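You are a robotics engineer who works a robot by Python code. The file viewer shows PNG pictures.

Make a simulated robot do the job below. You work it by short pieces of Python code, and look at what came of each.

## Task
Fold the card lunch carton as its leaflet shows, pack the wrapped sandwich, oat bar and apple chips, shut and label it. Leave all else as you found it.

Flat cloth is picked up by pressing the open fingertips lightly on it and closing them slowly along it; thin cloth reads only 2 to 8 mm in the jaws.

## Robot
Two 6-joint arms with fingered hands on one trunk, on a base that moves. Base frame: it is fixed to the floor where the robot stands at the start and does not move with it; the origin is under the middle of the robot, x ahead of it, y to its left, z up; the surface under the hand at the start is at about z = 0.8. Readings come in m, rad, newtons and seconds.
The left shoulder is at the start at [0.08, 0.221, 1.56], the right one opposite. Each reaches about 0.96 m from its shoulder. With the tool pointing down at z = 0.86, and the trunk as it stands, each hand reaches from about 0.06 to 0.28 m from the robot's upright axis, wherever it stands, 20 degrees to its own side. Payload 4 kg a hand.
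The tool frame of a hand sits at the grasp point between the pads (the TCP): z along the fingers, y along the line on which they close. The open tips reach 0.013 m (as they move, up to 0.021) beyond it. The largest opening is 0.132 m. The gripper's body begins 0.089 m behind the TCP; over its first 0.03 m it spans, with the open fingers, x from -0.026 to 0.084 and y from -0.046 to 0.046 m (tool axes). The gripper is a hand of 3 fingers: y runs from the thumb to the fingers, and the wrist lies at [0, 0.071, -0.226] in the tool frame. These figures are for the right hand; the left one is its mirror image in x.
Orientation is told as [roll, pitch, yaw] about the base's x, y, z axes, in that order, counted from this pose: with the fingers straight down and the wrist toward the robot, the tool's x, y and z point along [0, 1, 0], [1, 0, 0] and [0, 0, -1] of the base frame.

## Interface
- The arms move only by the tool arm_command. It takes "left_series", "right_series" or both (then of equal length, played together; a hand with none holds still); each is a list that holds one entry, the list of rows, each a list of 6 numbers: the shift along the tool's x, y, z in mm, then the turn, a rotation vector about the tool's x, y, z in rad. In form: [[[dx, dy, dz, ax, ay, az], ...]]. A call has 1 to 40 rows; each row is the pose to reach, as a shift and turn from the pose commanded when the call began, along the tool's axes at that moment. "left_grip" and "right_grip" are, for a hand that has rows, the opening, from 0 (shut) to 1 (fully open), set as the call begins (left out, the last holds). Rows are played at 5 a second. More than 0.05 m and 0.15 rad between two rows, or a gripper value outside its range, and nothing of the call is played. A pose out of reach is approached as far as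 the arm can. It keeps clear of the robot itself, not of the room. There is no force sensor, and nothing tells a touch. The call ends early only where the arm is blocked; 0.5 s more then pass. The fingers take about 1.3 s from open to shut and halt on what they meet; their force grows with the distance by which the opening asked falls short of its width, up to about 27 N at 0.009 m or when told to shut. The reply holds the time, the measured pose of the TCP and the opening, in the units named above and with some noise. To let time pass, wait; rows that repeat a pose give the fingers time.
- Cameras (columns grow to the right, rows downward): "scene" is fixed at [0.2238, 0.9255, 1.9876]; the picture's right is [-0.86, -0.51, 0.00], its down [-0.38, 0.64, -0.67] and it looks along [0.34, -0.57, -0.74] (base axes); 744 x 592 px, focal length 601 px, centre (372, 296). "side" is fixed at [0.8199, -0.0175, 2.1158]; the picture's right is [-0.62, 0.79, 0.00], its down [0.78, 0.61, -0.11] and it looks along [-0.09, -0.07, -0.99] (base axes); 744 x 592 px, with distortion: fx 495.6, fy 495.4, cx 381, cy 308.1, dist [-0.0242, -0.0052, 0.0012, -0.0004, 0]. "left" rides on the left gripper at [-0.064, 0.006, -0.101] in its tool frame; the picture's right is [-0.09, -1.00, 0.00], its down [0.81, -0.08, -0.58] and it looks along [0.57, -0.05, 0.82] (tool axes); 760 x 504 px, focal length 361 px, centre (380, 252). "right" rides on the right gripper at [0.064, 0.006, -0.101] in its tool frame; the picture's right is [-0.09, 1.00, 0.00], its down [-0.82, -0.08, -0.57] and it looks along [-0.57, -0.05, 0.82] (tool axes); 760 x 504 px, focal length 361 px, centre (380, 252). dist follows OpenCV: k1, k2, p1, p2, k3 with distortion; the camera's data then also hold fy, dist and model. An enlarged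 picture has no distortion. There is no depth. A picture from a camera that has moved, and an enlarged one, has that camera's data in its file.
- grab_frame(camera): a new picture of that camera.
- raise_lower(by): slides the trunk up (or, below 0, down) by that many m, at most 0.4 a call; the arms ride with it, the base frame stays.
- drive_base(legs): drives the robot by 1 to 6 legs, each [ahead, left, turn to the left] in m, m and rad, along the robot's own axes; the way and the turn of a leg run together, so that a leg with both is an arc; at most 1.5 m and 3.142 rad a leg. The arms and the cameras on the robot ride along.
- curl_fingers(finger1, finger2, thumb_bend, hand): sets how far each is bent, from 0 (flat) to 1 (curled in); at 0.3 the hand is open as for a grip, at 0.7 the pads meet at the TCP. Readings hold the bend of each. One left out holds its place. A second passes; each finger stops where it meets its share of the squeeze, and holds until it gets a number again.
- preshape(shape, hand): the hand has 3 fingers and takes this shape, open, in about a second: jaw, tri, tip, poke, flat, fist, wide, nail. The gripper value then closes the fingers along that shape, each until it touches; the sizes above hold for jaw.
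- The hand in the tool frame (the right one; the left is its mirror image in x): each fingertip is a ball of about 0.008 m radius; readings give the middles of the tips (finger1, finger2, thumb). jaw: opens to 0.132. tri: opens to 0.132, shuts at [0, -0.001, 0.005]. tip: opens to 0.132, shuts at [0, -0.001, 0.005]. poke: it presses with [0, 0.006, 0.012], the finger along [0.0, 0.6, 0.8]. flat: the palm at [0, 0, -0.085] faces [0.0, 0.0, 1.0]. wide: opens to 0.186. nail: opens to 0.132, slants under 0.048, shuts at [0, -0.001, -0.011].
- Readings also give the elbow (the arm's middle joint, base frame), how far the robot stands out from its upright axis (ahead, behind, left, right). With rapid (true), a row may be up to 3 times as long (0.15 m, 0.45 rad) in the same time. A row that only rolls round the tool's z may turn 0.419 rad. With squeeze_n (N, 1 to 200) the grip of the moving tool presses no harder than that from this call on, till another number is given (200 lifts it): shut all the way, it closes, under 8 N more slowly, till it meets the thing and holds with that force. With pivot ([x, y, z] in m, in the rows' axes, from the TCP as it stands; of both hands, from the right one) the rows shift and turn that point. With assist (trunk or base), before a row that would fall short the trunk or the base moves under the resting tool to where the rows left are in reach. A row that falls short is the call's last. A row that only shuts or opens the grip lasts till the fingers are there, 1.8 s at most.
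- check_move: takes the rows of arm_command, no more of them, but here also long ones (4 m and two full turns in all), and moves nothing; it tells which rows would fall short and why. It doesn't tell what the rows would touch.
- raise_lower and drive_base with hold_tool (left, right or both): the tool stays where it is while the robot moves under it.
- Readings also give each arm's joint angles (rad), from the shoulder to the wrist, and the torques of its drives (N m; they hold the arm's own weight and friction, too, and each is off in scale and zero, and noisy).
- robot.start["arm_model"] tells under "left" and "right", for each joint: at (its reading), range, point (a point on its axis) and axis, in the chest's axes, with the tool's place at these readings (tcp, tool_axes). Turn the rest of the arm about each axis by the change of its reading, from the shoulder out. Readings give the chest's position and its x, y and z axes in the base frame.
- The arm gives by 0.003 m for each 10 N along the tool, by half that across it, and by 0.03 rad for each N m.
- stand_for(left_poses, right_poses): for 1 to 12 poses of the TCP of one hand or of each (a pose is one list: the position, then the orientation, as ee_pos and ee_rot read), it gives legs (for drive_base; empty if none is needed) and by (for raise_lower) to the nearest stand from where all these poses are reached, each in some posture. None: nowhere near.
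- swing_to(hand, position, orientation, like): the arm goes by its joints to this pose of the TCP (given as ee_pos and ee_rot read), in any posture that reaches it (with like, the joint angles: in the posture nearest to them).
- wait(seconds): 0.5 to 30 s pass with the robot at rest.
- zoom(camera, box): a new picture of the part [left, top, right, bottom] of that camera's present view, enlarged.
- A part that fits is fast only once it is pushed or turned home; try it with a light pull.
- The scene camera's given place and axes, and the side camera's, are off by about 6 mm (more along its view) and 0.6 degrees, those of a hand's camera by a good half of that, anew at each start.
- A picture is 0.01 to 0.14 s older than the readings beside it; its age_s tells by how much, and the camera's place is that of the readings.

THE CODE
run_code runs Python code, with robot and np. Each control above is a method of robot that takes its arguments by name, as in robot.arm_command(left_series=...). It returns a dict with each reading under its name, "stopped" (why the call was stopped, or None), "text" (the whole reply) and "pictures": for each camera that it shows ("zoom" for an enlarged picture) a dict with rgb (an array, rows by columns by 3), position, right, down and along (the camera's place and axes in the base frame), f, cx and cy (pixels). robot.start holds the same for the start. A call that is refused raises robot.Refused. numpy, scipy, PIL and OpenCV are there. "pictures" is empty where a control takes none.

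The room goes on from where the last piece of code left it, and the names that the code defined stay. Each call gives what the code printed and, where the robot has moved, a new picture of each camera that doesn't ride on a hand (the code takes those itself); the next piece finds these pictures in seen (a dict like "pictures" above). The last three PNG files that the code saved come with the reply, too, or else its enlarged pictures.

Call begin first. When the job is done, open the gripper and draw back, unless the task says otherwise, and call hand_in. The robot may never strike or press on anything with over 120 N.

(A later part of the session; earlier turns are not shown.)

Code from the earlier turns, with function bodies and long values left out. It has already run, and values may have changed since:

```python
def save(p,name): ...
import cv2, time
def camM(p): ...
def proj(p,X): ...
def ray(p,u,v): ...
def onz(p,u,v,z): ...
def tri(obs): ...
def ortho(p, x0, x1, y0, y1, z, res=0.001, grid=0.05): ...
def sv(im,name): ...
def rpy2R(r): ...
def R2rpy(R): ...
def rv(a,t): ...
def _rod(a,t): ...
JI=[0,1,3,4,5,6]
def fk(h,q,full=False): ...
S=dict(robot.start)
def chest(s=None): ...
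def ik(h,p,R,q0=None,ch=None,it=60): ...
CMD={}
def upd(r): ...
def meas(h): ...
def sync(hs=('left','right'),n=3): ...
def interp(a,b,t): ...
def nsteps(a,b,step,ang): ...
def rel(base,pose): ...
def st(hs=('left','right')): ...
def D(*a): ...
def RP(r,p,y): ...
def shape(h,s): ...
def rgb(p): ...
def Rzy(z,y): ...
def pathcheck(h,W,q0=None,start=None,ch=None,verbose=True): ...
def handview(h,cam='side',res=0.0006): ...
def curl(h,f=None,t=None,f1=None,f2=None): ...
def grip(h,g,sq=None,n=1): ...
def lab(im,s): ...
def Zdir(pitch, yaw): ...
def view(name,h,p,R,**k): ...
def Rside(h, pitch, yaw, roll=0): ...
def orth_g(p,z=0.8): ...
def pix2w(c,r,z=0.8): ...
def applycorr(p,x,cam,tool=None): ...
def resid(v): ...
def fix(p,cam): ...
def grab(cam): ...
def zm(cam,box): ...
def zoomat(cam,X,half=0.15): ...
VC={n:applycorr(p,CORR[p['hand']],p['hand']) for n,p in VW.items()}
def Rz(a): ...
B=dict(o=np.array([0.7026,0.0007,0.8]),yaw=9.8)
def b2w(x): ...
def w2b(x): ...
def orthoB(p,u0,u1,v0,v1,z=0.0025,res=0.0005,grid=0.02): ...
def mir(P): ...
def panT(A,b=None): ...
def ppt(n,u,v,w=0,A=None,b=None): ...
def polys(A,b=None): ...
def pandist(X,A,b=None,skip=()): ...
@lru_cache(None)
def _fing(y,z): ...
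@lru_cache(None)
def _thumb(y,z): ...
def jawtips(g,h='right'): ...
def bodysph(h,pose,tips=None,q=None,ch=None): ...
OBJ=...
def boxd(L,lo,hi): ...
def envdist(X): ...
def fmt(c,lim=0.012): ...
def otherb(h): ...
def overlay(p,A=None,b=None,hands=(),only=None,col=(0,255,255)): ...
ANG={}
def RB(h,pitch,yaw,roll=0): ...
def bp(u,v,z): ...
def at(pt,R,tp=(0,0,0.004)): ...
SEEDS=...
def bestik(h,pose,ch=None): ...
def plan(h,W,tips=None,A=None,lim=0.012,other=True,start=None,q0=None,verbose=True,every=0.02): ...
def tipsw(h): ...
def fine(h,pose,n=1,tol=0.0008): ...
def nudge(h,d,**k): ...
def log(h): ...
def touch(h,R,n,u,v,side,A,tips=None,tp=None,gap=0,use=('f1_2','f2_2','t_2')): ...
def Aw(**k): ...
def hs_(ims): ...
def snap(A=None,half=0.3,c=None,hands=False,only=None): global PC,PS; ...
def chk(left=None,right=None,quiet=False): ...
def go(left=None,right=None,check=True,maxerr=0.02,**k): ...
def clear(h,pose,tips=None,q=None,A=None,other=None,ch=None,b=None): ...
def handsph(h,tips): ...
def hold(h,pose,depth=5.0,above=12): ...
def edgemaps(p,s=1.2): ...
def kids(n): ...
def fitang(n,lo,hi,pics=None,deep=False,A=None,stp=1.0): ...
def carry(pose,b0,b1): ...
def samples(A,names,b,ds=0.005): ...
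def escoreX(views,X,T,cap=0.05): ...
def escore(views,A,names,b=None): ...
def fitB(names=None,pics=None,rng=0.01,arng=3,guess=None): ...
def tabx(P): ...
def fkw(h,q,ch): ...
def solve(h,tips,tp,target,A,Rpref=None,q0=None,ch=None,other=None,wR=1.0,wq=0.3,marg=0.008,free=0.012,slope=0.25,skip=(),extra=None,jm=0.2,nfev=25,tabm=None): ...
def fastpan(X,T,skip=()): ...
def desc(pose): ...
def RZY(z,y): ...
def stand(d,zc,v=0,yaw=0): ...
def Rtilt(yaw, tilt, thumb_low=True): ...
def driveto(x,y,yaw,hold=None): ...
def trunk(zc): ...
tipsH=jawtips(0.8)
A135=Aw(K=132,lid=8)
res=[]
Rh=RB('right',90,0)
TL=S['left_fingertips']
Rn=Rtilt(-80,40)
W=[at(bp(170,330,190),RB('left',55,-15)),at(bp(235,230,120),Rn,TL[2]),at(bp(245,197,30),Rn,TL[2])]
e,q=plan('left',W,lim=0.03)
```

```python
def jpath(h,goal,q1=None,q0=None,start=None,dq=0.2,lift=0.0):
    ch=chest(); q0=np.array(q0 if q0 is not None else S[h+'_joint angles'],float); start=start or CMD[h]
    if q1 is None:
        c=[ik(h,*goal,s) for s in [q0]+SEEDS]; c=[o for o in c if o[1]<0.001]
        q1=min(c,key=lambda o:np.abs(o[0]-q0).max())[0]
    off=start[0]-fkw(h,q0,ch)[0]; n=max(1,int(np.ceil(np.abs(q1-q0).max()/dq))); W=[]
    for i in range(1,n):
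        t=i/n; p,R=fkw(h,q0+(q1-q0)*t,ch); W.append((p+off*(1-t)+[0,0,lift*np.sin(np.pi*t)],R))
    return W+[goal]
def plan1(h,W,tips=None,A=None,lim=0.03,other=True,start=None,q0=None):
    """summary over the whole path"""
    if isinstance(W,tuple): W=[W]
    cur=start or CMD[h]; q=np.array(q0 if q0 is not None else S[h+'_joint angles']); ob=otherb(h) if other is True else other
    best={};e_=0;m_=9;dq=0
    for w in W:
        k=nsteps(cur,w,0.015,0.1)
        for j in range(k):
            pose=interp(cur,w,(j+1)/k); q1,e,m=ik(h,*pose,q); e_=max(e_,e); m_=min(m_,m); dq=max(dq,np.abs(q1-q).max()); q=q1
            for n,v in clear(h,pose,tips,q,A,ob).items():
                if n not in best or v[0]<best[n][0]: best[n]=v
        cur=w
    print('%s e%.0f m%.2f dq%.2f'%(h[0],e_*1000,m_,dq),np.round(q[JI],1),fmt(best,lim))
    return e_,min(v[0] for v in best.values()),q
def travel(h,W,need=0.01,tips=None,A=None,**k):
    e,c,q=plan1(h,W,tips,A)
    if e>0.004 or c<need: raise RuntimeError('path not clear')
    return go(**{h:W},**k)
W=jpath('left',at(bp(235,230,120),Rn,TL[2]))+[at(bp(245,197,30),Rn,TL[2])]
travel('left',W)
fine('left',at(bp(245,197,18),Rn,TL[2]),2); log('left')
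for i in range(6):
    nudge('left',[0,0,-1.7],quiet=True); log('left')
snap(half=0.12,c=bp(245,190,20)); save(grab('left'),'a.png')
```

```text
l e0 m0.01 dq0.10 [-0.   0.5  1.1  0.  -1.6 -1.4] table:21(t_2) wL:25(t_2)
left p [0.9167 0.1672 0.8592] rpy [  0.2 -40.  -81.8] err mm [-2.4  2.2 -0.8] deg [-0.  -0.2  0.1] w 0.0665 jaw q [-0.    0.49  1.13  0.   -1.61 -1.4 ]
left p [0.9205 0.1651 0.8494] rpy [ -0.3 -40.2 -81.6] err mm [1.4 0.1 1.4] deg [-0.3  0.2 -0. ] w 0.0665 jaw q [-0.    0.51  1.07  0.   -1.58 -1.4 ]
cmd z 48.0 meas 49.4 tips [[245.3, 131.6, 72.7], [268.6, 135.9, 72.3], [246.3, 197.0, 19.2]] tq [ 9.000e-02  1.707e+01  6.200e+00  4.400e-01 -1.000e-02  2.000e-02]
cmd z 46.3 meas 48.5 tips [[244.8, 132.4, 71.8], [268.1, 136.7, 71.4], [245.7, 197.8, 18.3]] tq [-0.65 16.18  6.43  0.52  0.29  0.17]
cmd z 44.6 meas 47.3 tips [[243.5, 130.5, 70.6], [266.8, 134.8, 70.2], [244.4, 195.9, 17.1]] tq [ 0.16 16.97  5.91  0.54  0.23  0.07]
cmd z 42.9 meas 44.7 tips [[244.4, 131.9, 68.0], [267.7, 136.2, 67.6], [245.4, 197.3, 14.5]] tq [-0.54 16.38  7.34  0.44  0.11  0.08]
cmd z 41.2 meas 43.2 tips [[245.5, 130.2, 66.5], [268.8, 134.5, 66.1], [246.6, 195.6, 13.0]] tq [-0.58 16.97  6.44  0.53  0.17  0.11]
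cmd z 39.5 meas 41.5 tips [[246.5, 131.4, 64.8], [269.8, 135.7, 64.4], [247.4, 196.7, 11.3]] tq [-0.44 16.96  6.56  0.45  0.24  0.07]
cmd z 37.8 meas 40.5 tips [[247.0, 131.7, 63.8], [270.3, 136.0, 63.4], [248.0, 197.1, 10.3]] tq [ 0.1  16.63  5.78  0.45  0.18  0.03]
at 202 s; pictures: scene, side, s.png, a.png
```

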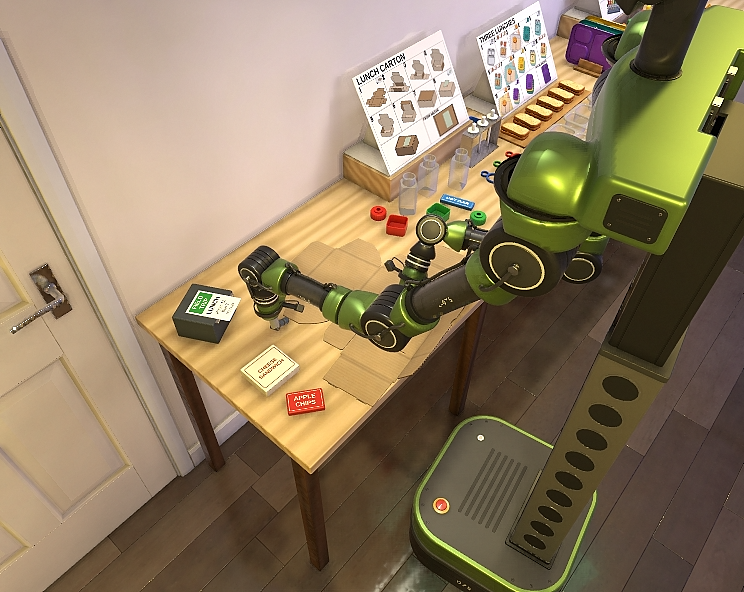

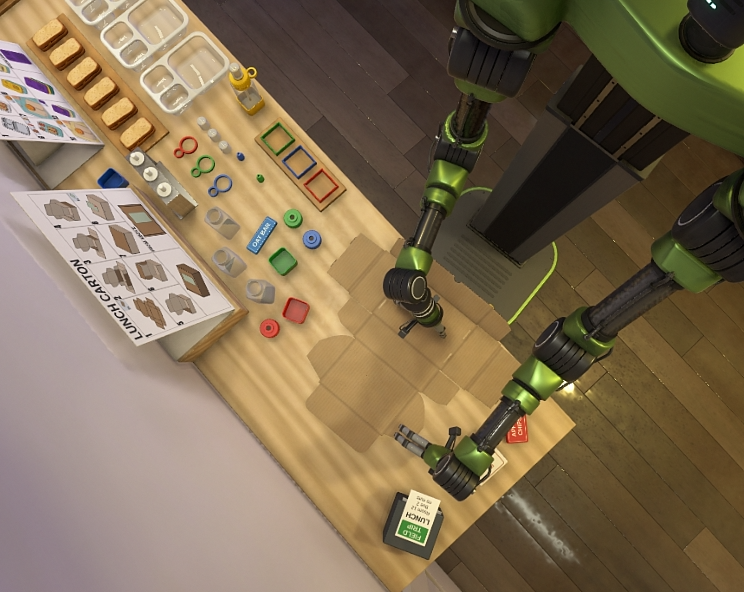

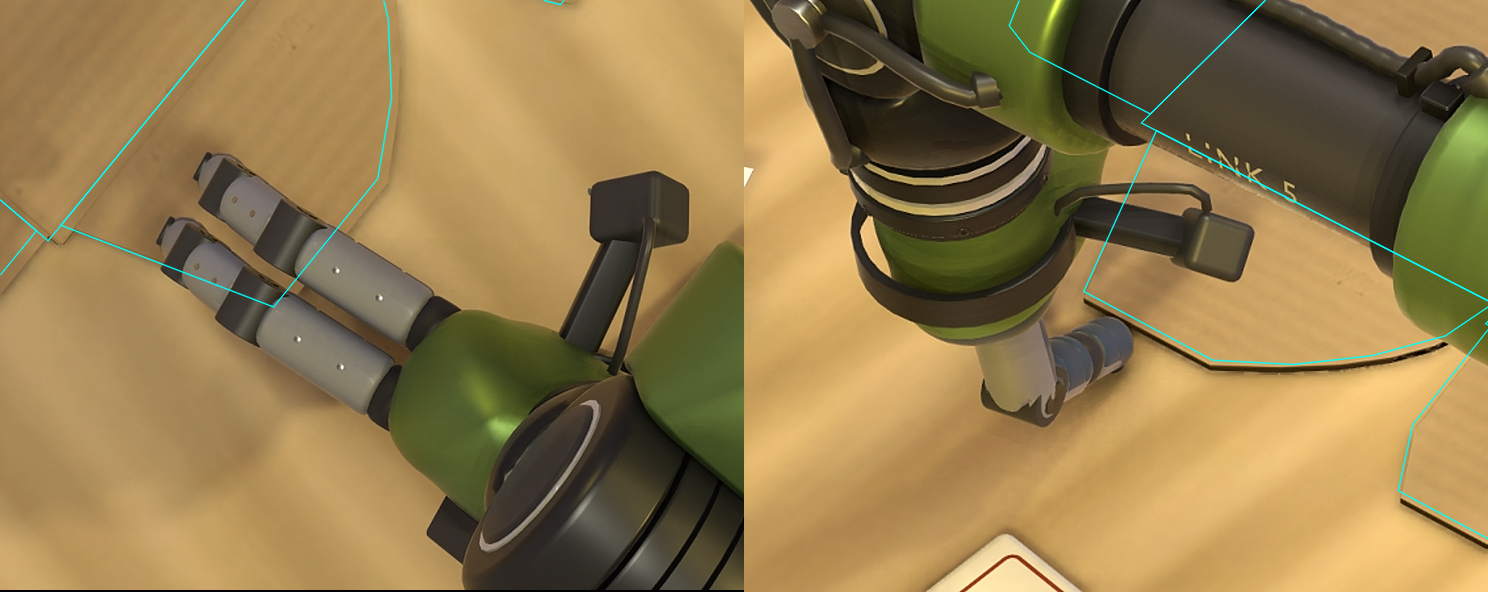

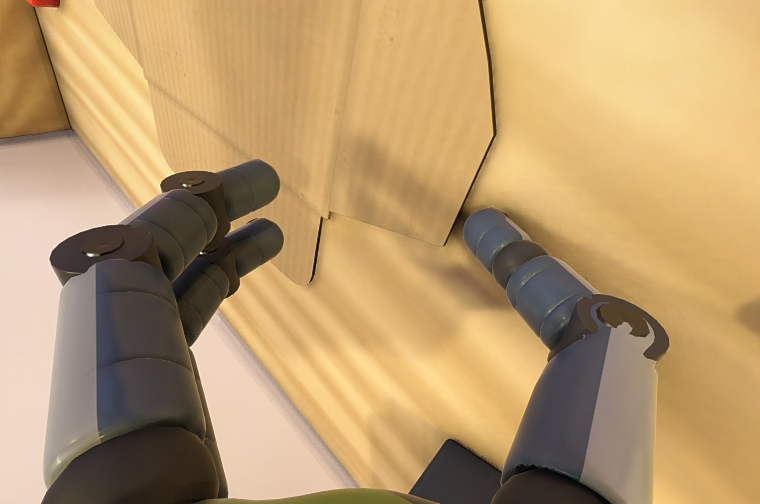

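```python
fitB(rng=0.003,arng=1,pics=[PS,PC,zoomat('side',bp(40,0,0),0.3)])
def nudgeB(h,d,**k): return nudge(h,Rz(B['yaw'])@np.array(d,float),**k)
for i in range(2):
    nudge('left',[0,0,-1.3],quiet=True); log('left')
ims=[]
for i in range(4):
    nudgeB('left',[0,-6 if i==0 else -4,0],step=0.002,quiet=True); log('left'); ims.append(cv2.resize(rgb(zm('left',[380,140,620,300])),None,fx=0.8,fy=0.8))
sv(np.vstack([hs_(ims[:2]),hs_(ims[2:])]),'a.png')
```

```text
B [663.9   5.5  -1.8] score 23.7
cmd z 36.5 meas 40.1 tips [[247.4, 131.8, 63.3], [270.7, 136.0, 62.9], [248.4, 197.3, 10.0]] tq [-0.69 15.42  5.88  0.43  0.07  0.1 ]
cmd z 35.2 meas 37.7 tips [[245.7, 131.3, 60.7], [269.0, 135.6, 60.4], [246.1, 195.7, 8.4]] tq [-1.23 14.21  5.    0.5   0.04  0.05]
cmd z 35.2 meas 39.2 tips [[247.2, 126.1, 62.1], [270.6, 130.5, 61.8], [247.2, 191.7, 10.0]] tq [-2.56 12.73  2.72  0.66  0.18  0.08]
cmd z 35.2 meas 40.7 tips [[246.9, 121.6, 63.6], [270.2, 125.9, 63.3], [246.8, 187.0, 11.5]] tq [-1.57 13.51  4.15  0.69  0.05  0.05]
cmd z 35.2 meas 39.8 tips [[247.5, 118.9, 62.6], [270.8, 123.2, 62.3], [248.2, 185.2, 8.8]] tq [-3.02 11.98  3.62  0.9  -0.02  0.03]
cmd z 35.2 meas 41.4 tips [[248.0, 115.8, 64.0], [271.3, 120.1, 63.7], [247.6, 183.8, 10.2]] tq [-4.58 11.2   2.65  1.73  0.09  0.02]
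at 207 s; pictures: scene, side, a.png
```

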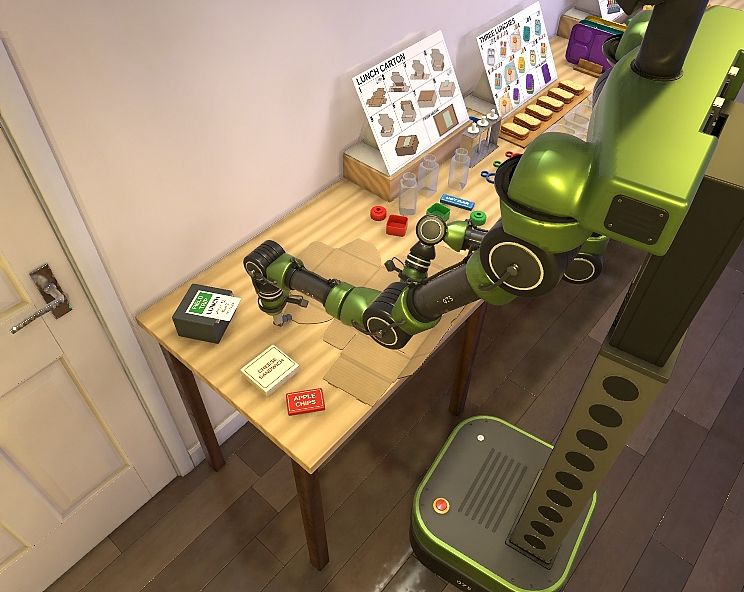

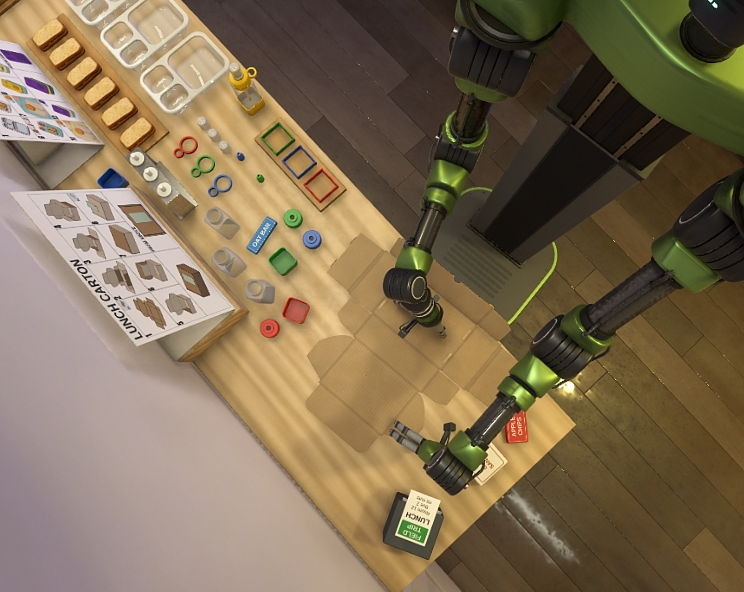

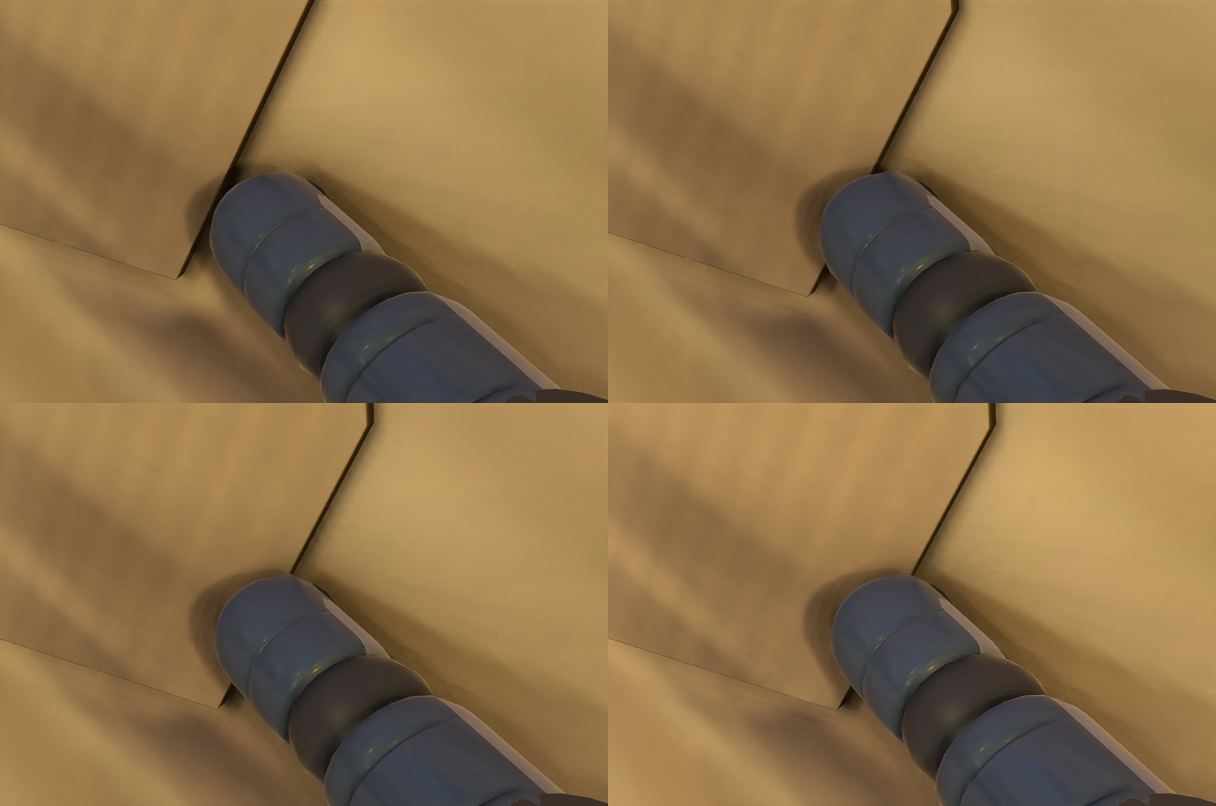

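```python
ims=[]
for i in range(4):
    nudgeB('left',[0,0,4],step=0.002,quiet=True); log('left'); ims.append(cv2.resize(rgb(zm('left',[380,140,620,300])),None,fx=0.8,fy=0.8))
sv(np.vstack([hs_(ims[:2]),hs_(ims[2:])]),'a.png'); snap(half=0.12,c=bp(245,190,20))
```

```text
cmd z 39.2 meas 41.0 tips [[248.3, 116.3, 63.8], [271.6, 120.5, 63.6], [248.0, 183.9, 9.6]] tq [-4.26 13.04  5.75  2.12 -0.19 -0.13]
cmd z 43.2 meas 44.1 tips [[247.3, 113.8, 67.0], [270.6, 118.0, 66.7], [247.6, 179.9, 13.5]] tq [-3.02 15.78  6.58  1.86 -0.16  0.09]
cmd z 47.2 meas 48.6 tips [[247.3, 113.1, 71.4], [270.6, 117.3, 71.1], [247.1, 178.8, 19.2]] tq [-3.78 16.5   6.7   1.84 -0.22  0.08]
cmd z 51.2 meas 51.9 tips [[245.9, 113.9, 74.8], [269.2, 118.1, 74.6], [246.4, 178.1, 22.4]] tq [-1.86 16.82  6.22  1.6  -0.07  0.12]
at 211 s; pictures: scene, side, a.png, s.png
```

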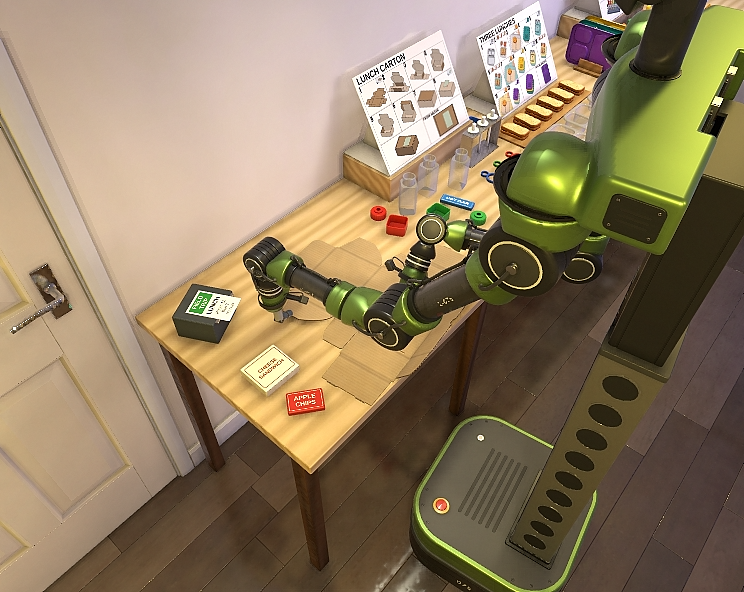

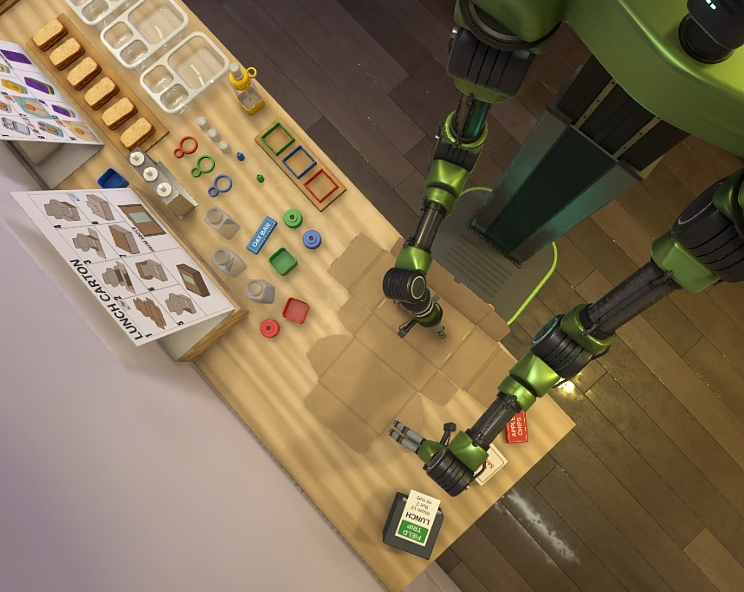

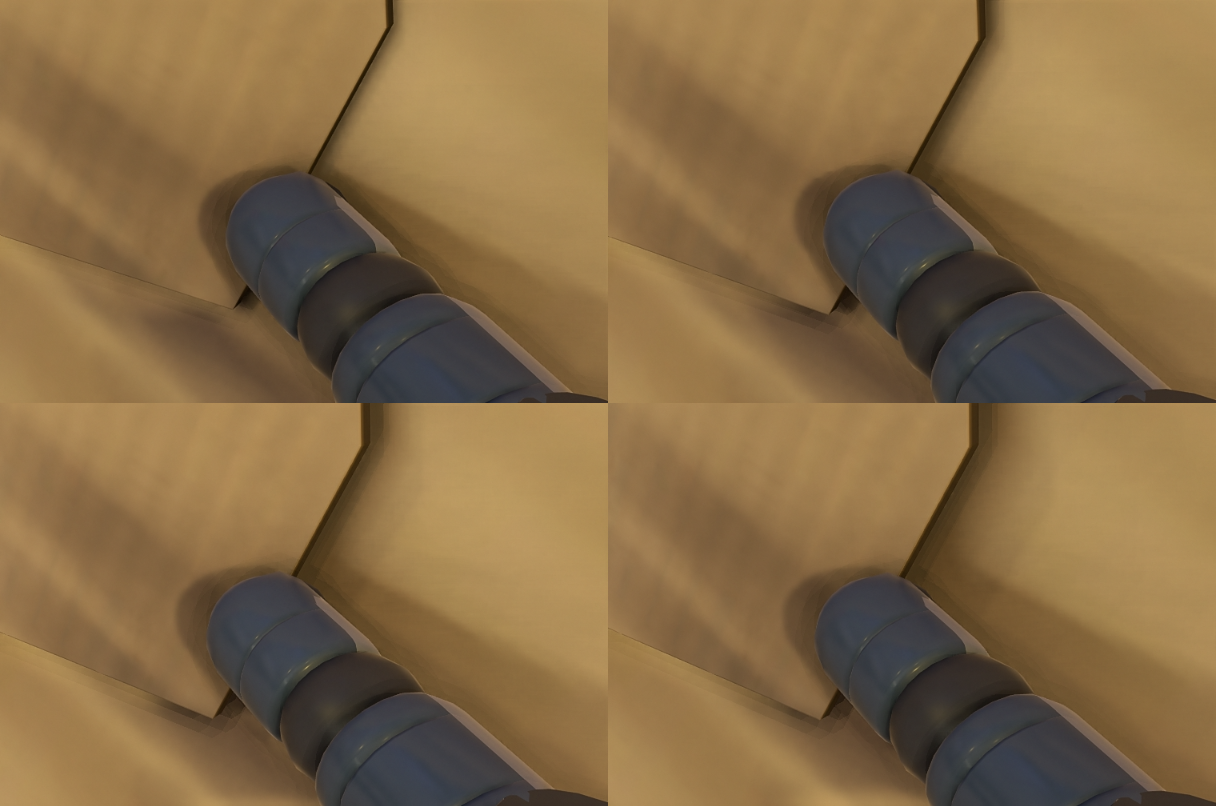

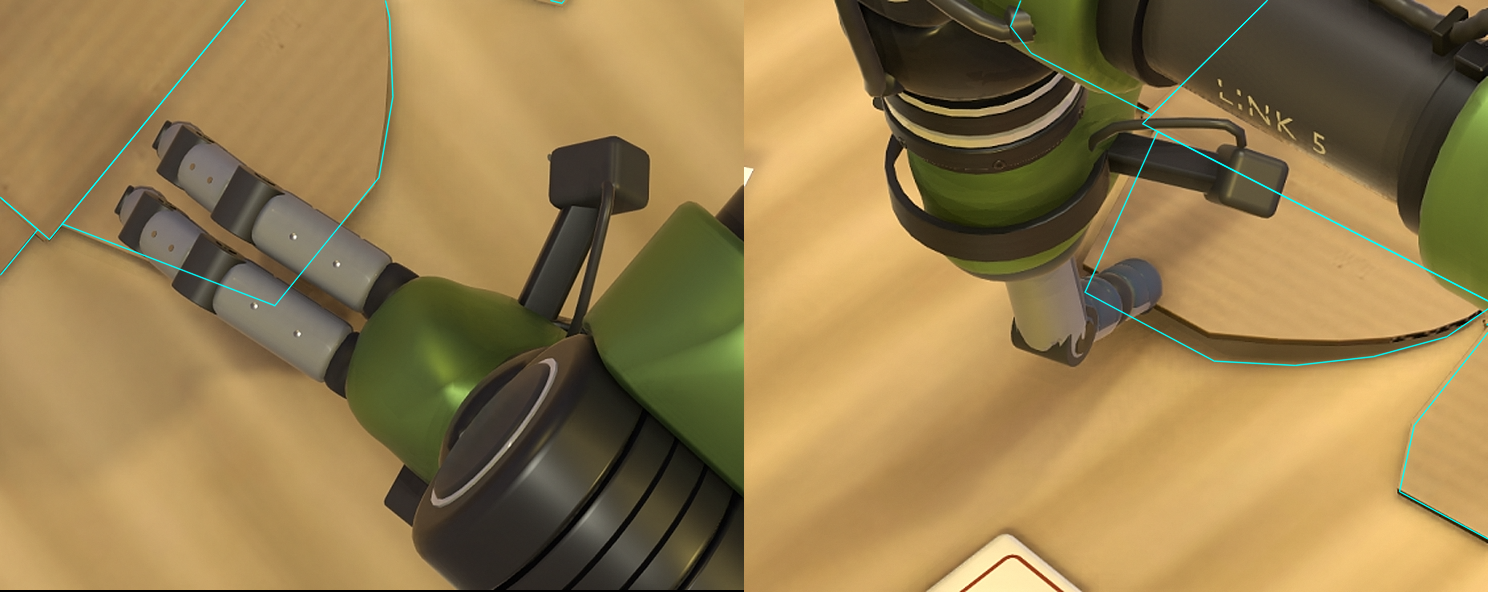

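```python
TL=S['left_fingertips']
notch=np.array(TL[2])+CMD['left'][1].T@(Rz(B['yaw'])@np.array([0,-0.004,-0.008]))
n0=CMD['left'][0]+CMD['left'][1]@notch
A0=Aw(K=2.3,lid=1.3,wL=3); off=n0-ppt('wL',246,177,0,A0); print('off',np.round(off@Rz(B['yaw'])*1000,1))
vax=Rz(B['yaw'])@np.array([0,-1.,0])
def hookpose(K,lid,w,tilt):
    A=Aw(K=K,lid=lid,wL=w); Rr=rv(vax,np.radians(K+lid)); R=Rr@Rtilt(-80,tilt)
    return at(ppt('wL',246,177,0,A)+off,R,notch),A
seq=[(6,3,12,42),(12,6.5,19,42),(20,11,26,40),(30,17,34,38),(40,19,37,38),(50,19,38,38),(60,19,38,38)]
HP=[hookpose(*s) for s in seq]
plan('left',[a[0] for a in HP],A=[a[1] for a in HP],lim=0.02)
for a in HP[-2:]: print(fmt(clear('right',meas('right'),None,S['right_joint angles'],a[1]),0.03))
go(left=[a[0] for a in HP[:4]],step=0.005,ang=0.04); log('left'); log('right')
snap(HP[3][1],c=bp(120,30,60)); save(grab('left'),'a.png')
```

```text
off [-0.8 -3.6 -0. ]
l0 e0 m0.45 dq0.13 [-0.   0.4  1.3  0.  -1.5 -1.4] wL:-2(t_2)
l1 e0 m0.49 dq0.13 [-0.   0.2  1.6  0.  -1.5 -1.4] wL:-2(t_2)
l2 e0 m0.56 dq0.09 [-0.1  0.1  1.8 -0.  -1.3 -1.3] wL:-2(t_2)
l3 e0 m0.52 dq0.11 [-0.1 -0.2  2.  -0.1 -1.1 -1.2] wL:-2(t_2)
l4 e0 m0.46 dq0.16 [-0.2 -0.4  2.1 -0.2 -0.8 -1.1] wL:-1(t_2)
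l5 e0 m0.45 dq0.15 [-0.2 -0.5  2.1 -0.5 -0.5 -0.9] wL:-1(t_2)
l6 e0 m0.49 dq0.47 [-0.2 -0.6  2.  -1.2 -0.3 -0.1] wL:-1(t_2)
base:-2(t_2) table:0(t_2) SR:24(f1_2)
base:-2(t_2) table:0(t_2) SR:24(f1_2)
left p [0.8226 0.135  0.9651] rpy [  57.   -31.5 -116.5] err mm [ 0.2 -1.8  2.8] deg [ 0.1  0.4 -0.2] w 0.0658 jaw q [-0.13 -0.18  2.05 -0.14 -1.08 -1.25]
cmd z 162.3 meas 165.1 tips [[134.7, 97.6, 176.0], [151.0, 101.8, 192.8], [172.1, 165.5, 141.7]] tq [-0.54  3.59  7.3   0.36  0.85  0.22]
cmd z 7.5 meas 13.5 tips [[11.4, -84.8, 8.4], [-12.8, -84.6, 8.8], [0.0, 64.3, 9.2]] tq [-0.46  1.69  1.26 -0.37 -0.13 -0.26]
at 219 s; pictures: scene, side, s.png, a.png
```

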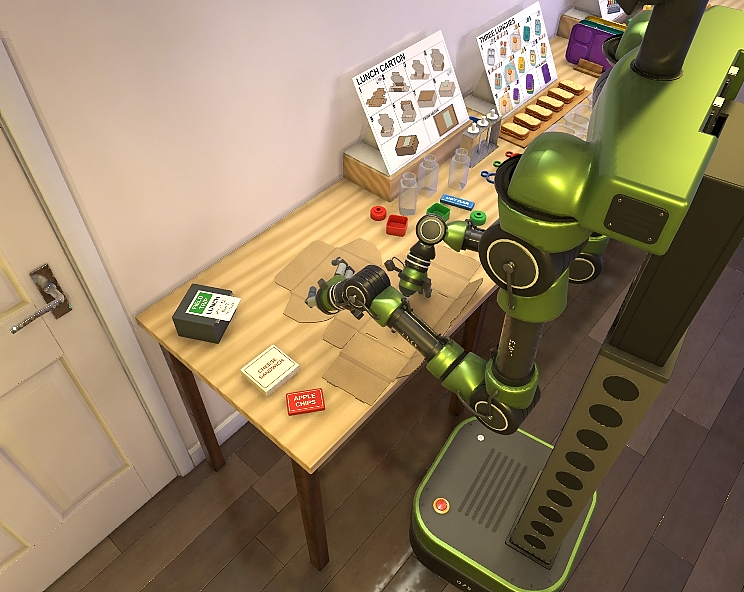

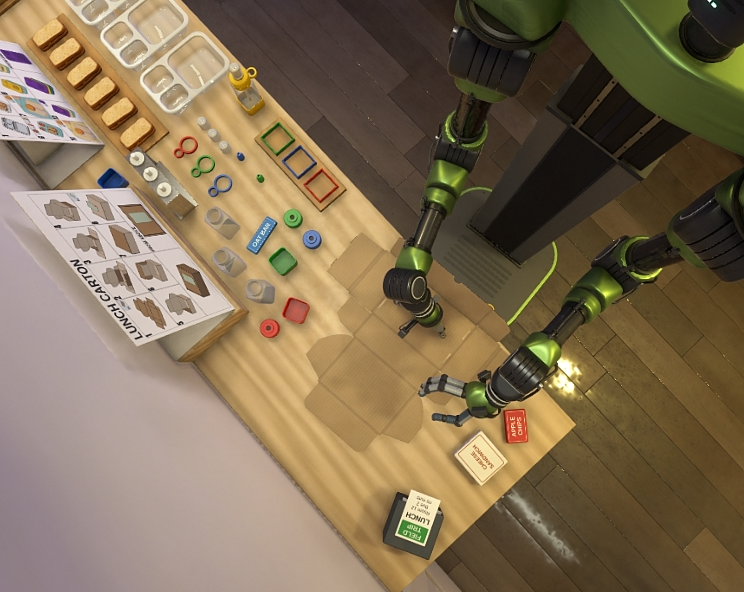

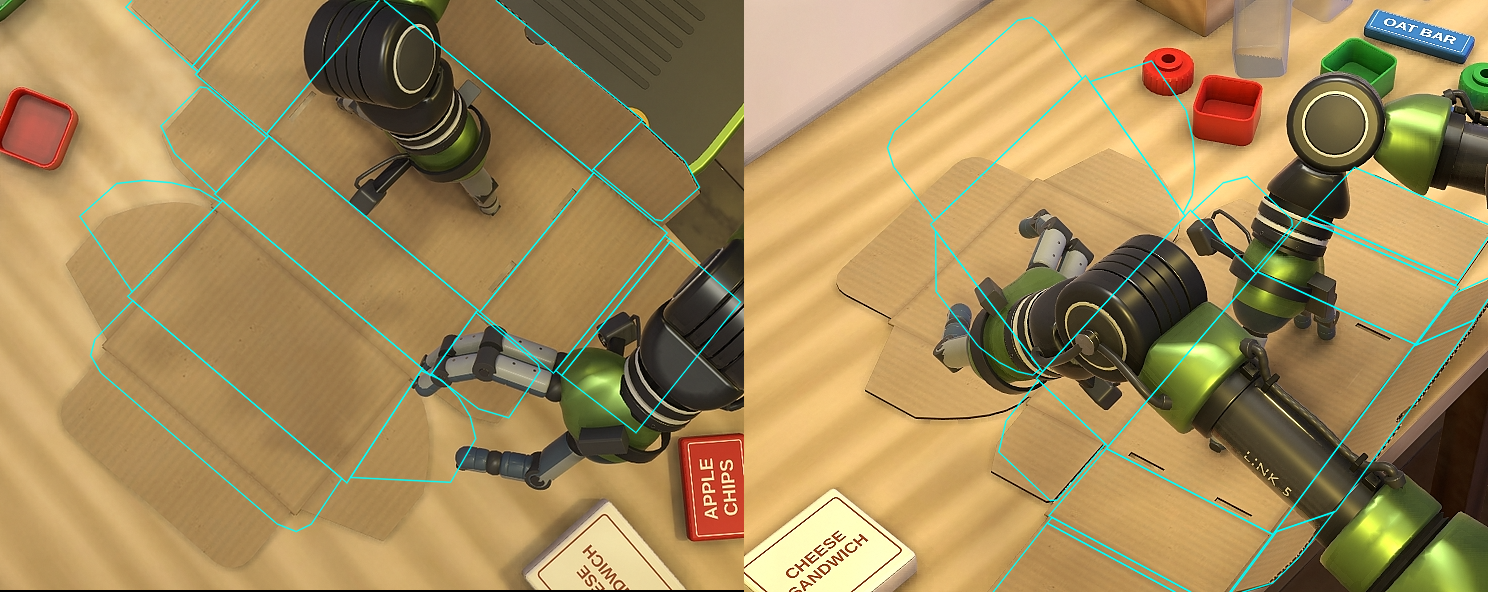

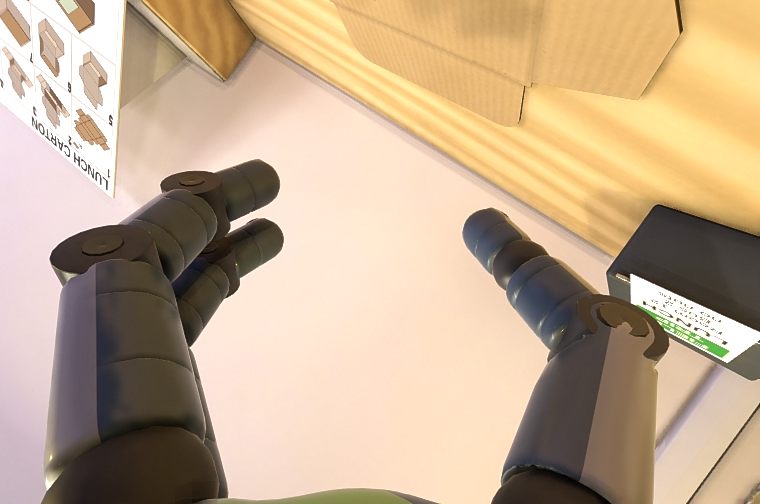

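```python
snap(False); fitB(rng=0.005,arng=2); 
for n in('K','lid','wL'): fitang(n,0,20,deep=True)
ANG['F']=fitang('F',40,70,deep=True)
Ru=Rtilt(-80,68)
q=np.array(S['left_joint angles']); TL=jawtips(0.5); TL=S['left_fingertips']
pre=at(bp(195,200,20),Ru,TL[2]); W=jpath('left',at(bp(195,215,70),Ru,TL[2]))+[pre]
e,c,q=plan1('left',W)
UP=[]; R=Ru; sols=[]
for K,lid,w in[(12,5,2),(22,9,4),(33,13,5),(45,13,5),(57,13,5),(69,13,5),(80,13,5),(90,13,5)]:
    A=Aw(K=K,lid=lid,wL=w); tg=ppt('wL',198,112,-10.5,A)
    pose,q,c=solve('left',TL,TL[2],tg,A,R,q,marg=0.012,slope=0.15,wR=1,wq=0.5,other=otherb('right')); R=pose[1]
    print(K,'cost %.2f'%c,desc(pose),np.round(q[JI],1),fmt(clear('left',pose,TL,q,A,otherb('right')),0.025)); UP.append((pose,A))
print(fmt(clear('right',meas('right'),None,S['right_joint angles'],Aw(K=80,lid=13)),0.03))
```

```text
B [665.6   9.9  -2.6] score 42.1
K = 0.0 score 29.18 next 16.87
lid = 0.0 score 19.53 next 11.91
wL = 0.0 score 3.84 next 2.47
F = 52.0 score 15.86 next 10.87
l e0 m0.34 dq0.07 [ 0.2  0.4  1.1  0.5 -1.5 -1.7] sand:2(t_0) table:11(t_2) wL:28(t_2)
12 cost 931.39 p[207 106  61] z[-0.04 -0.98 -0.21] y[ 0.24 -0.22  0.95] [ 0.1  0.9  0.   0.6 -1.3 -1.9] other:-130(upper) wL:1(t_2) lid:2(t_2) table:7(t_0) sand:24(palm)
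22 cost 910.95 p[165 107  77] z[-0.74  0.07 -0.67] y[-0.67 -0.13  0.73] [-0.3  1.   0.2 -0.1 -1.3 -2.8] other:-130(upper) wL:-11(t_0) lid:-10(t_0) tuck:8(palm)
33 cost 999.26 p[153  80  62] z[-0.32  0.49 -0.81] y[-0.64 -0.75 -0.2 ] [-0.6  1.   0.   2.2  1.6  1.5] other:-130(upper) lid:-10(t_1) wL:-7(t_1) K:-5(f2_2) tuck:4(tag)
45 cost 1069.76 p[122 111  80] z[ 0.07  0.98 -0.18] y[-0.98  0.04 -0.19] [-0.8  0.8  0.   1.6  1.6  1. ] other:-130(upper) lid:-10(t_0) K:-1(tag) wL:1(t_2)
57 cost 1335.35 p[103 101  97] z[-0.16  0.94 -0.3 ] y[-0.96 -0.22 -0.19] [-0.8  0.9  0.   1.8  1.7  1.1] other:-130(upper) lid:-24(palm) wL:1(t_2) wR:16(wrist) K:18(tag)
69 cost 1024.35 p[ 98  88 142] z[-0.81  0.39 -0.44] y[-0.59 -0.56  0.58] [-0.5  1.1  0.   2.6  1.7  0.7] other:-130(upper) lid:-11(f1_0) wL:1(t_2) tuck:4(f1_0)
80 cost 1089.76 p[ 73  84 140] z[-0.76  0.53 -0.38] y[-0.65 -0.64  0.4 ] [-0.6  1.   0.   2.5  1.8  0.8] other:-130(upper) lid:-11(f1_0) tuck:-1(fore) wL:1(t_2)
90 cost 1210.49 p[ 50  95 151] z[0.12 0.83 0.54] y[-0.63 -0.35  0.69] [-0.9  0.7  0.   1.9  1.8 -0.2] other:-130(upper) lid:-12(t_0) K:-10(t_0) wL:-0(t_2) SR:18(wrist) base:18(wrist) table:21(wrist) eKL:24(t_1)
base:-2(f2_2) lid:-0(cam) table:1(f2_2) SR:20(f2_2) tuck:26(wrist)
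at 219 s; pictures: s.png
```

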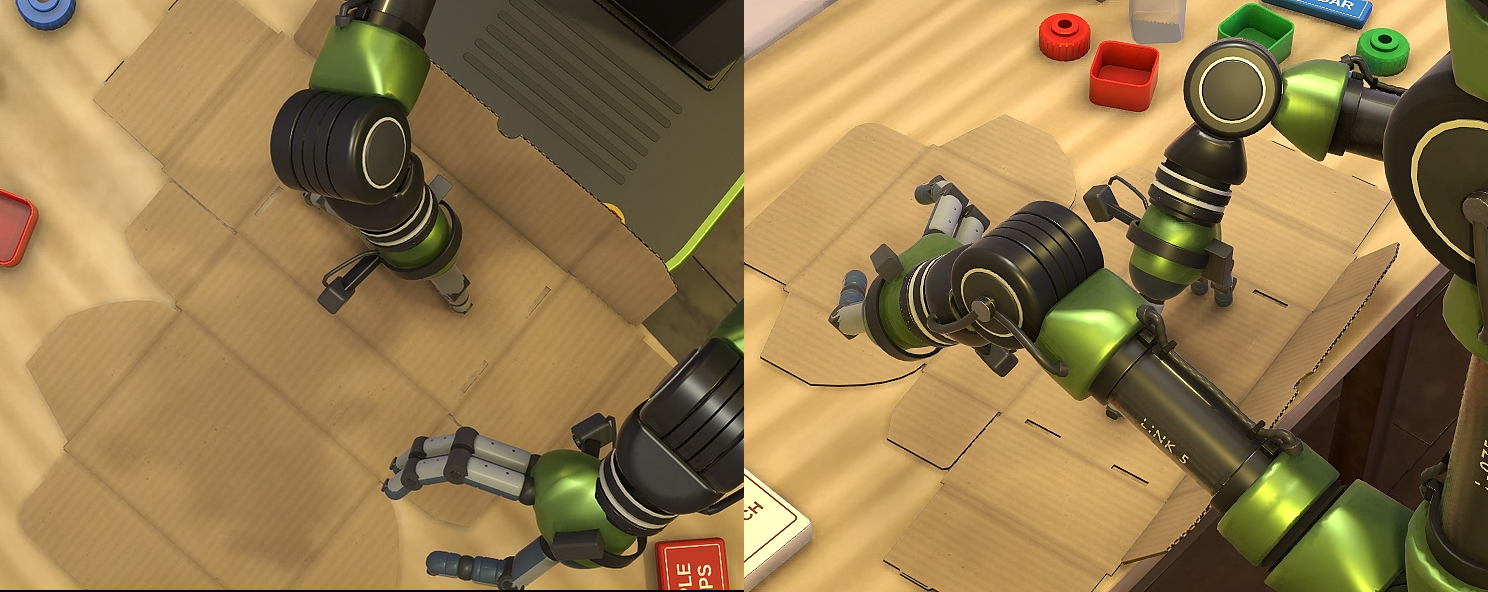

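```python
def bestz(pa,pb,cx,cy,half,zs):
    out=[]
    for z in zs:
        a=cv2.cvtColor(ortho(pa,cx-half,cx+half,cy-half,cy+half,z,0.0005,0),cv2.COLOR_RGB2GRAY); b=cv2.cvtColor(ortho(pb,cx-half,cx+half,cy-half,cy+half,z,0.0005,0),cv2.COLOR_RGB2GRAY)
        out.append(cv2.matchTemplate(a,b,cv2.TM_CCOEFF_NORMED)[0,0])
    return zs[int(np.argmax(out))],max(out)
zs_=np.arange(0.805,0.85,0.001)
sideP=fix(robot.start['pictures']['side'],'side')
z1=bestz(VC['L3'],VC['L2'],0.858,0.335,0.035,zs_); z1b=bestz(VC['L3'],VC['R1'],0.858,0.335,0.035,zs_); print(z1,z1b)
z2=bestz(VC['L3'],zoomat('scene',[0.738,0.36,0.82],0.15),0.738,0.36,0.022,zs_); print(z2)
z3=bestz(VC['R4'],VC['R5'],0.755,-0.472,0.018,zs_); print(z3)
sv(hs_([ortho(VC['L3'],0.77,0.94,0.25,0.42,z1b[0],0.0004,0.02),ortho(VC['L3'],0.655,0.825,0.27,0.44,z2[0],0.0004,0.02),ortho(VC['R4'],0.67,0.84,-0.56,-0.39,z3[0],0.0004,0.02)]),'a.png')
q=np.array(S['left_joint angles'])
pre=at(bp(195,185,28),Ru,TL[2]); W=jpath('left',at(bp(195,200,70),Ru,TL[2]))+[pre]
e,c,q=plan1('left',W)
UP=[]; R=Ru
for K,lid,w in[(12,5,2),(22,9,4),(33,13,5),(45,13,5),(57,13,5),(69,13,5),(80,13,5)]:
    A=Aw(K=K,lid=lid,wL=w); tg=ppt('wL',198,112,-10.5,A)
    pose,q,c=solve('left',TL,TL[2],tg,A,R,q,marg=0.012,slope=0.15,wR=1,wq=0.5,other=otherb('left')); R=pose[1]
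    print(K,'cost %.2f'%c,desc(pose),np.round(q[JI],1),fmt(clear('left',pose,TL,q,A,otherb('left')),0.025)); UP.append((pose,A))
```

```text
(np.float64(0.8230000000000001), np.float32(0.61664706)) (np.float64(0.8230000000000001), np.float32(0.9236863))
(np.float64(0.8130000000000001), np.float32(0.708107))
(np.float64(0.805), np.float32(0.39996594))
l e0 m0.35 dq0.07 [ 0.2  0.4  1.1  0.5 -1.5 -1.6] sand:18(t_0) table:19(t_2) wL:24(t_2)
12 cost 2.16 p[176 104  56] z[ 0.25 -0.95 -0.15] y[-0.47 -0.26  0.84] [ 0.1  0.1  1.2  0.8 -1.  -2.1] wL:1(t_2) lid:2(t_2) table:5(t_0) eKL:22(cam) sand:25(palm)
22 cost 0.00 p[170 107  80] z[ 0.26 -0.96 -0.09] y[-0.48 -0.21  0.85] [ 0.1  0.1  1.3  0.9 -1.1 -2. ] wL:1(t_2) lid:2(t_2) table:24(t_0)
33 cost 0.00 p[157 109 104] z[ 0.25 -0.97 -0.05] y[-0.49 -0.17  0.85] [ 0.2  0.1  1.4  0.9 -1.1 -2. ] wL:1(t_2) lid:2(t_2)
45 cost 0.00 p[141 110 123] z[ 0.23 -0.97 -0.02] y[-0.51 -0.14  0.85] [ 0.2  0.   1.5  0.9 -1.2 -2. ] wL:1(t_2) lid:2(t_2) eKL:25(t_0)
57 cost 0.00 p[121 112 139] z[ 0.19 -0.98  0.01] y[-0.52 -0.1   0.85] [ 0.2  0.   1.6  1.  -1.2 -2. ] wL:1(t_2) lid:2(t_2) eKL:24(t_0)
69 cost 0.00 p[ 97 114 151] z[ 0.14 -0.99  0.02] y[-0.54 -0.06  0.84] [ 0.2 -0.   1.6  1.  -1.3 -2.1] wL:1(t_2) lid:2(t_2) eKL:23(t_0)
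80 cost 0.00 p[ 75 115 157] z[ 0.1  -0.99  0.03] y[-0.55 -0.03  0.84] [ 0.2 -0.1  1.7  1.  -1.4 -2.1] wL:1(t_2) lid:2(t_2) eKL:23(t_0)
at 219 s; pictures: a.png
```

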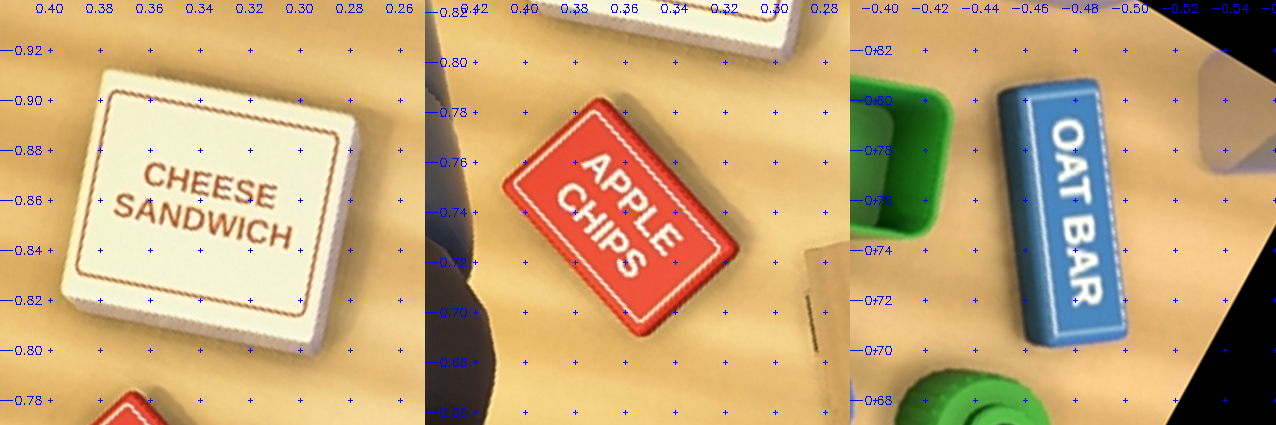

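```python
OBJ['sand']=(0.857,0.337,-10.5,.046,.052,.824); OBJ['chips']=(0.738,0.362,42,.042,.028,.815); OBJ['oat']=(0.755,-0.474,6.5,.052,.018,.815)
Ru=RZY([0.25,-0.95,-0.22],[-0.40,-0.28,0.87])
pre=at(bp(195,190,30),Ru,TL[2]); W=jpath('left',at(bp(195,205,80),Ru,TL[2]))+[pre]
travel('left',W); fine('left',pre)
nudge('right',[0,0,12],quiet=True); sync('right',1); nudge('right',[0,0,40],quiet=True)
grip('right',0.4,sq=12)
def wallpinch(h,n,u,v,back=0,A=None,flip=False,dyaw=0):
    Rp,t=panT(ANG if A is None else A)[n]; c=Rp@np.array([u,v,0])/1000+t
    z=Rp[:,0]*(1 if u<0 else -1); R=Rzy(z,Rp[:,2]*(-1 if flip else 1)); R=rv(R[:,1],np.radians(dyaw))@R
    return at(c-R[:,2]*back/1000,R)
g0=wallpinch('right','F',-132,-35,70); g1=wallpinch('right','F',-132,-35,0)
W=[(CMD['right'][0]+[0,-0.02,0.07],CMD['right'][1])]
e,c,q=plan1('right',W); W+=jpath('right',g0,q0=q,start=W[0],lift=0.02)+[g1]
e,c,q=plan1('right',W); print(chk(right=W))
```

```text
l e0 m0.56 dq0.09 [ 0.3  0.2  1.3  0.7 -1.2 -2.1] table:18(t_0) sand:18(t_0) wL:28(t_2)
left p [0.8523 0.181  0.8687] rpy [  63.1  -60.3 -144.2] err mm [ 1.7 -0.7  1.3] deg [ 0.3  0.4 -0.1] w 0.0659 jaw q [ 0.27  0.18  1.3   0.73 -1.23 -2.04]
left p [0.8494 0.1837 0.8679] rpy [  64.2  -59.9 -145.2] err mm [-1.2  2.   0.5] deg [-0.  -0.2 -0.1] w 0.0659 jaw q [ 0.27  0.17  1.3   0.74 -1.22 -2.05]
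right grip 0.4 [[0.0117, 0.0338, 0.0044], [-0.0118, 0.0338, 0.0044], [0.0003, -0.0337, 0.0041]] [0.54, 0.54, 0.55] 0.0516 None
r e0 m0.25 dq0.04 [-0.3 -0.1  2.1  0.7 -1.8  2.1] 
r e0 m0.14 dq0.05 [-0.9 -0.5  2.2  0.  -1.7  0.9] F:23(t_2) table:26(t_2)
True
at 228 s; pictures: scene, side
```

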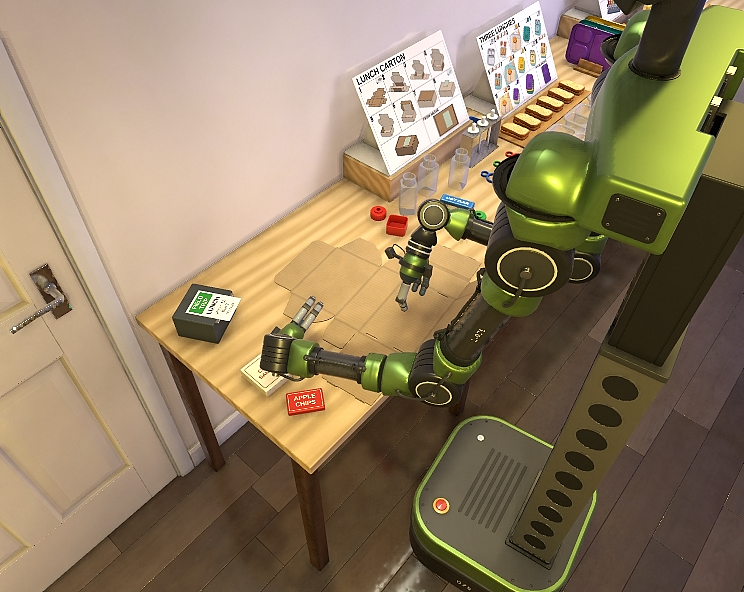

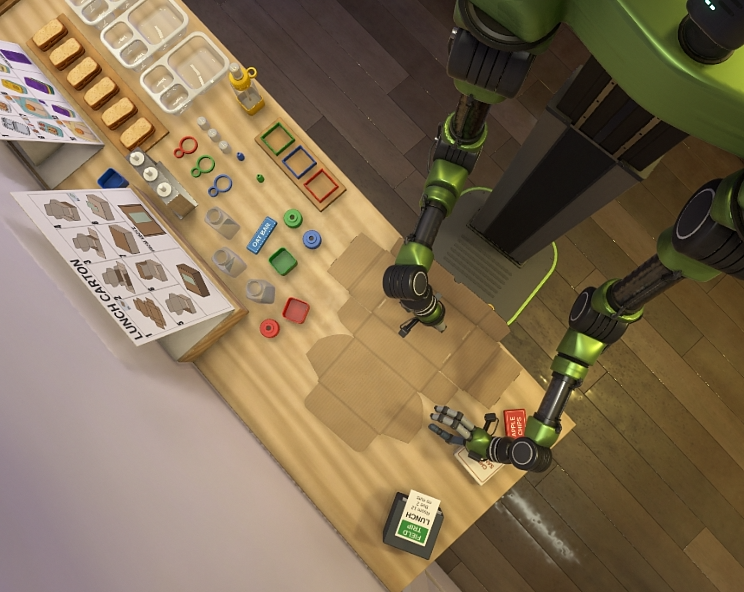

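```python
def about(pose,pt,ax,deg,rot=True):
    Rr=rv(ax,np.radians(deg)); return (Rr@(pose[0]-pt)+pt,(Rr@pose[1]) if rot else pose[1])
g0=wallpinch('right','F',-132,30,70); g1=wallpinch('right','F',-132,30,0)
W=[(CMD['right'][0]+[0,-0.0,0.07],CMD['right'][1])]
e,c,q=plan1('right',W); W+=jpath('right',g0,q0=q,start=W[0],lift=0.02)+[g1]
e,c,q=plan1('right',W)
vL=Rz(B['yaw'])@np.array([0,1.,0])
LIFT=[about(g1,bp(378,0,0),vL,d,False) for d in(3,6,9,12,14)]
print([desc(p) for p in LIFT])
e2,c2,q2=plan1('right',LIFT,start=g1,q0=q)
assert e<0.002 and e2<0.002 and c>0.01
go(right=W[:-1]); fine('right',g0); go(right=g1,step=0.015); fine('right',g1)
grip('right',0.0,sq=12); st(['right'])
go(right=LIFT,step=0.01)
snap(False,c=bp(100,50,40)); sv(hs_([rgb(grab('left')),rgb(grab('right'))]),'a.png')
```

```text
r e0 m0.29 dq0.03 [-0.3 -0.1  2.1  0.7 -1.7  2.1] 
r e0 m0.10 dq0.05 [-1.1 -0.3  2.1  0.  -1.8  1.1] F:24(t_2)
['p[-110   30   73] z[ 0.62  0.   -0.79] y[0.79 0.   0.62]', 'p[-106   30   99] z[ 0.62  0.   -0.79] y[0.79 0.   0.62]', 'p[-100   30  124] z[ 0.62  0.   -0.79] y[0.79 0.   0.62]', 'p[-93  30 149] z[ 0.62  0.   -0.79] y[0.79 0.   0.62]', 'p[-87  30 165] z[ 0.62  0.   -0.79] y[0.79 0.   0.62]']
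r e52 m0.00 dq0.04 [-1.  -0.2  2.3  0.  -2.   1. ] F:-2(t_2)
Traceback (most recent call last):
  File "code43", line 11, in <module>
    assert e<0.002 and e2<0.002 and c>0.01
           ^^^^^^^^^^^^^^^^^^^^^^^^^^^^^^^
AssertionError
at 228 s; pictures: none, as the robot has not moved
```

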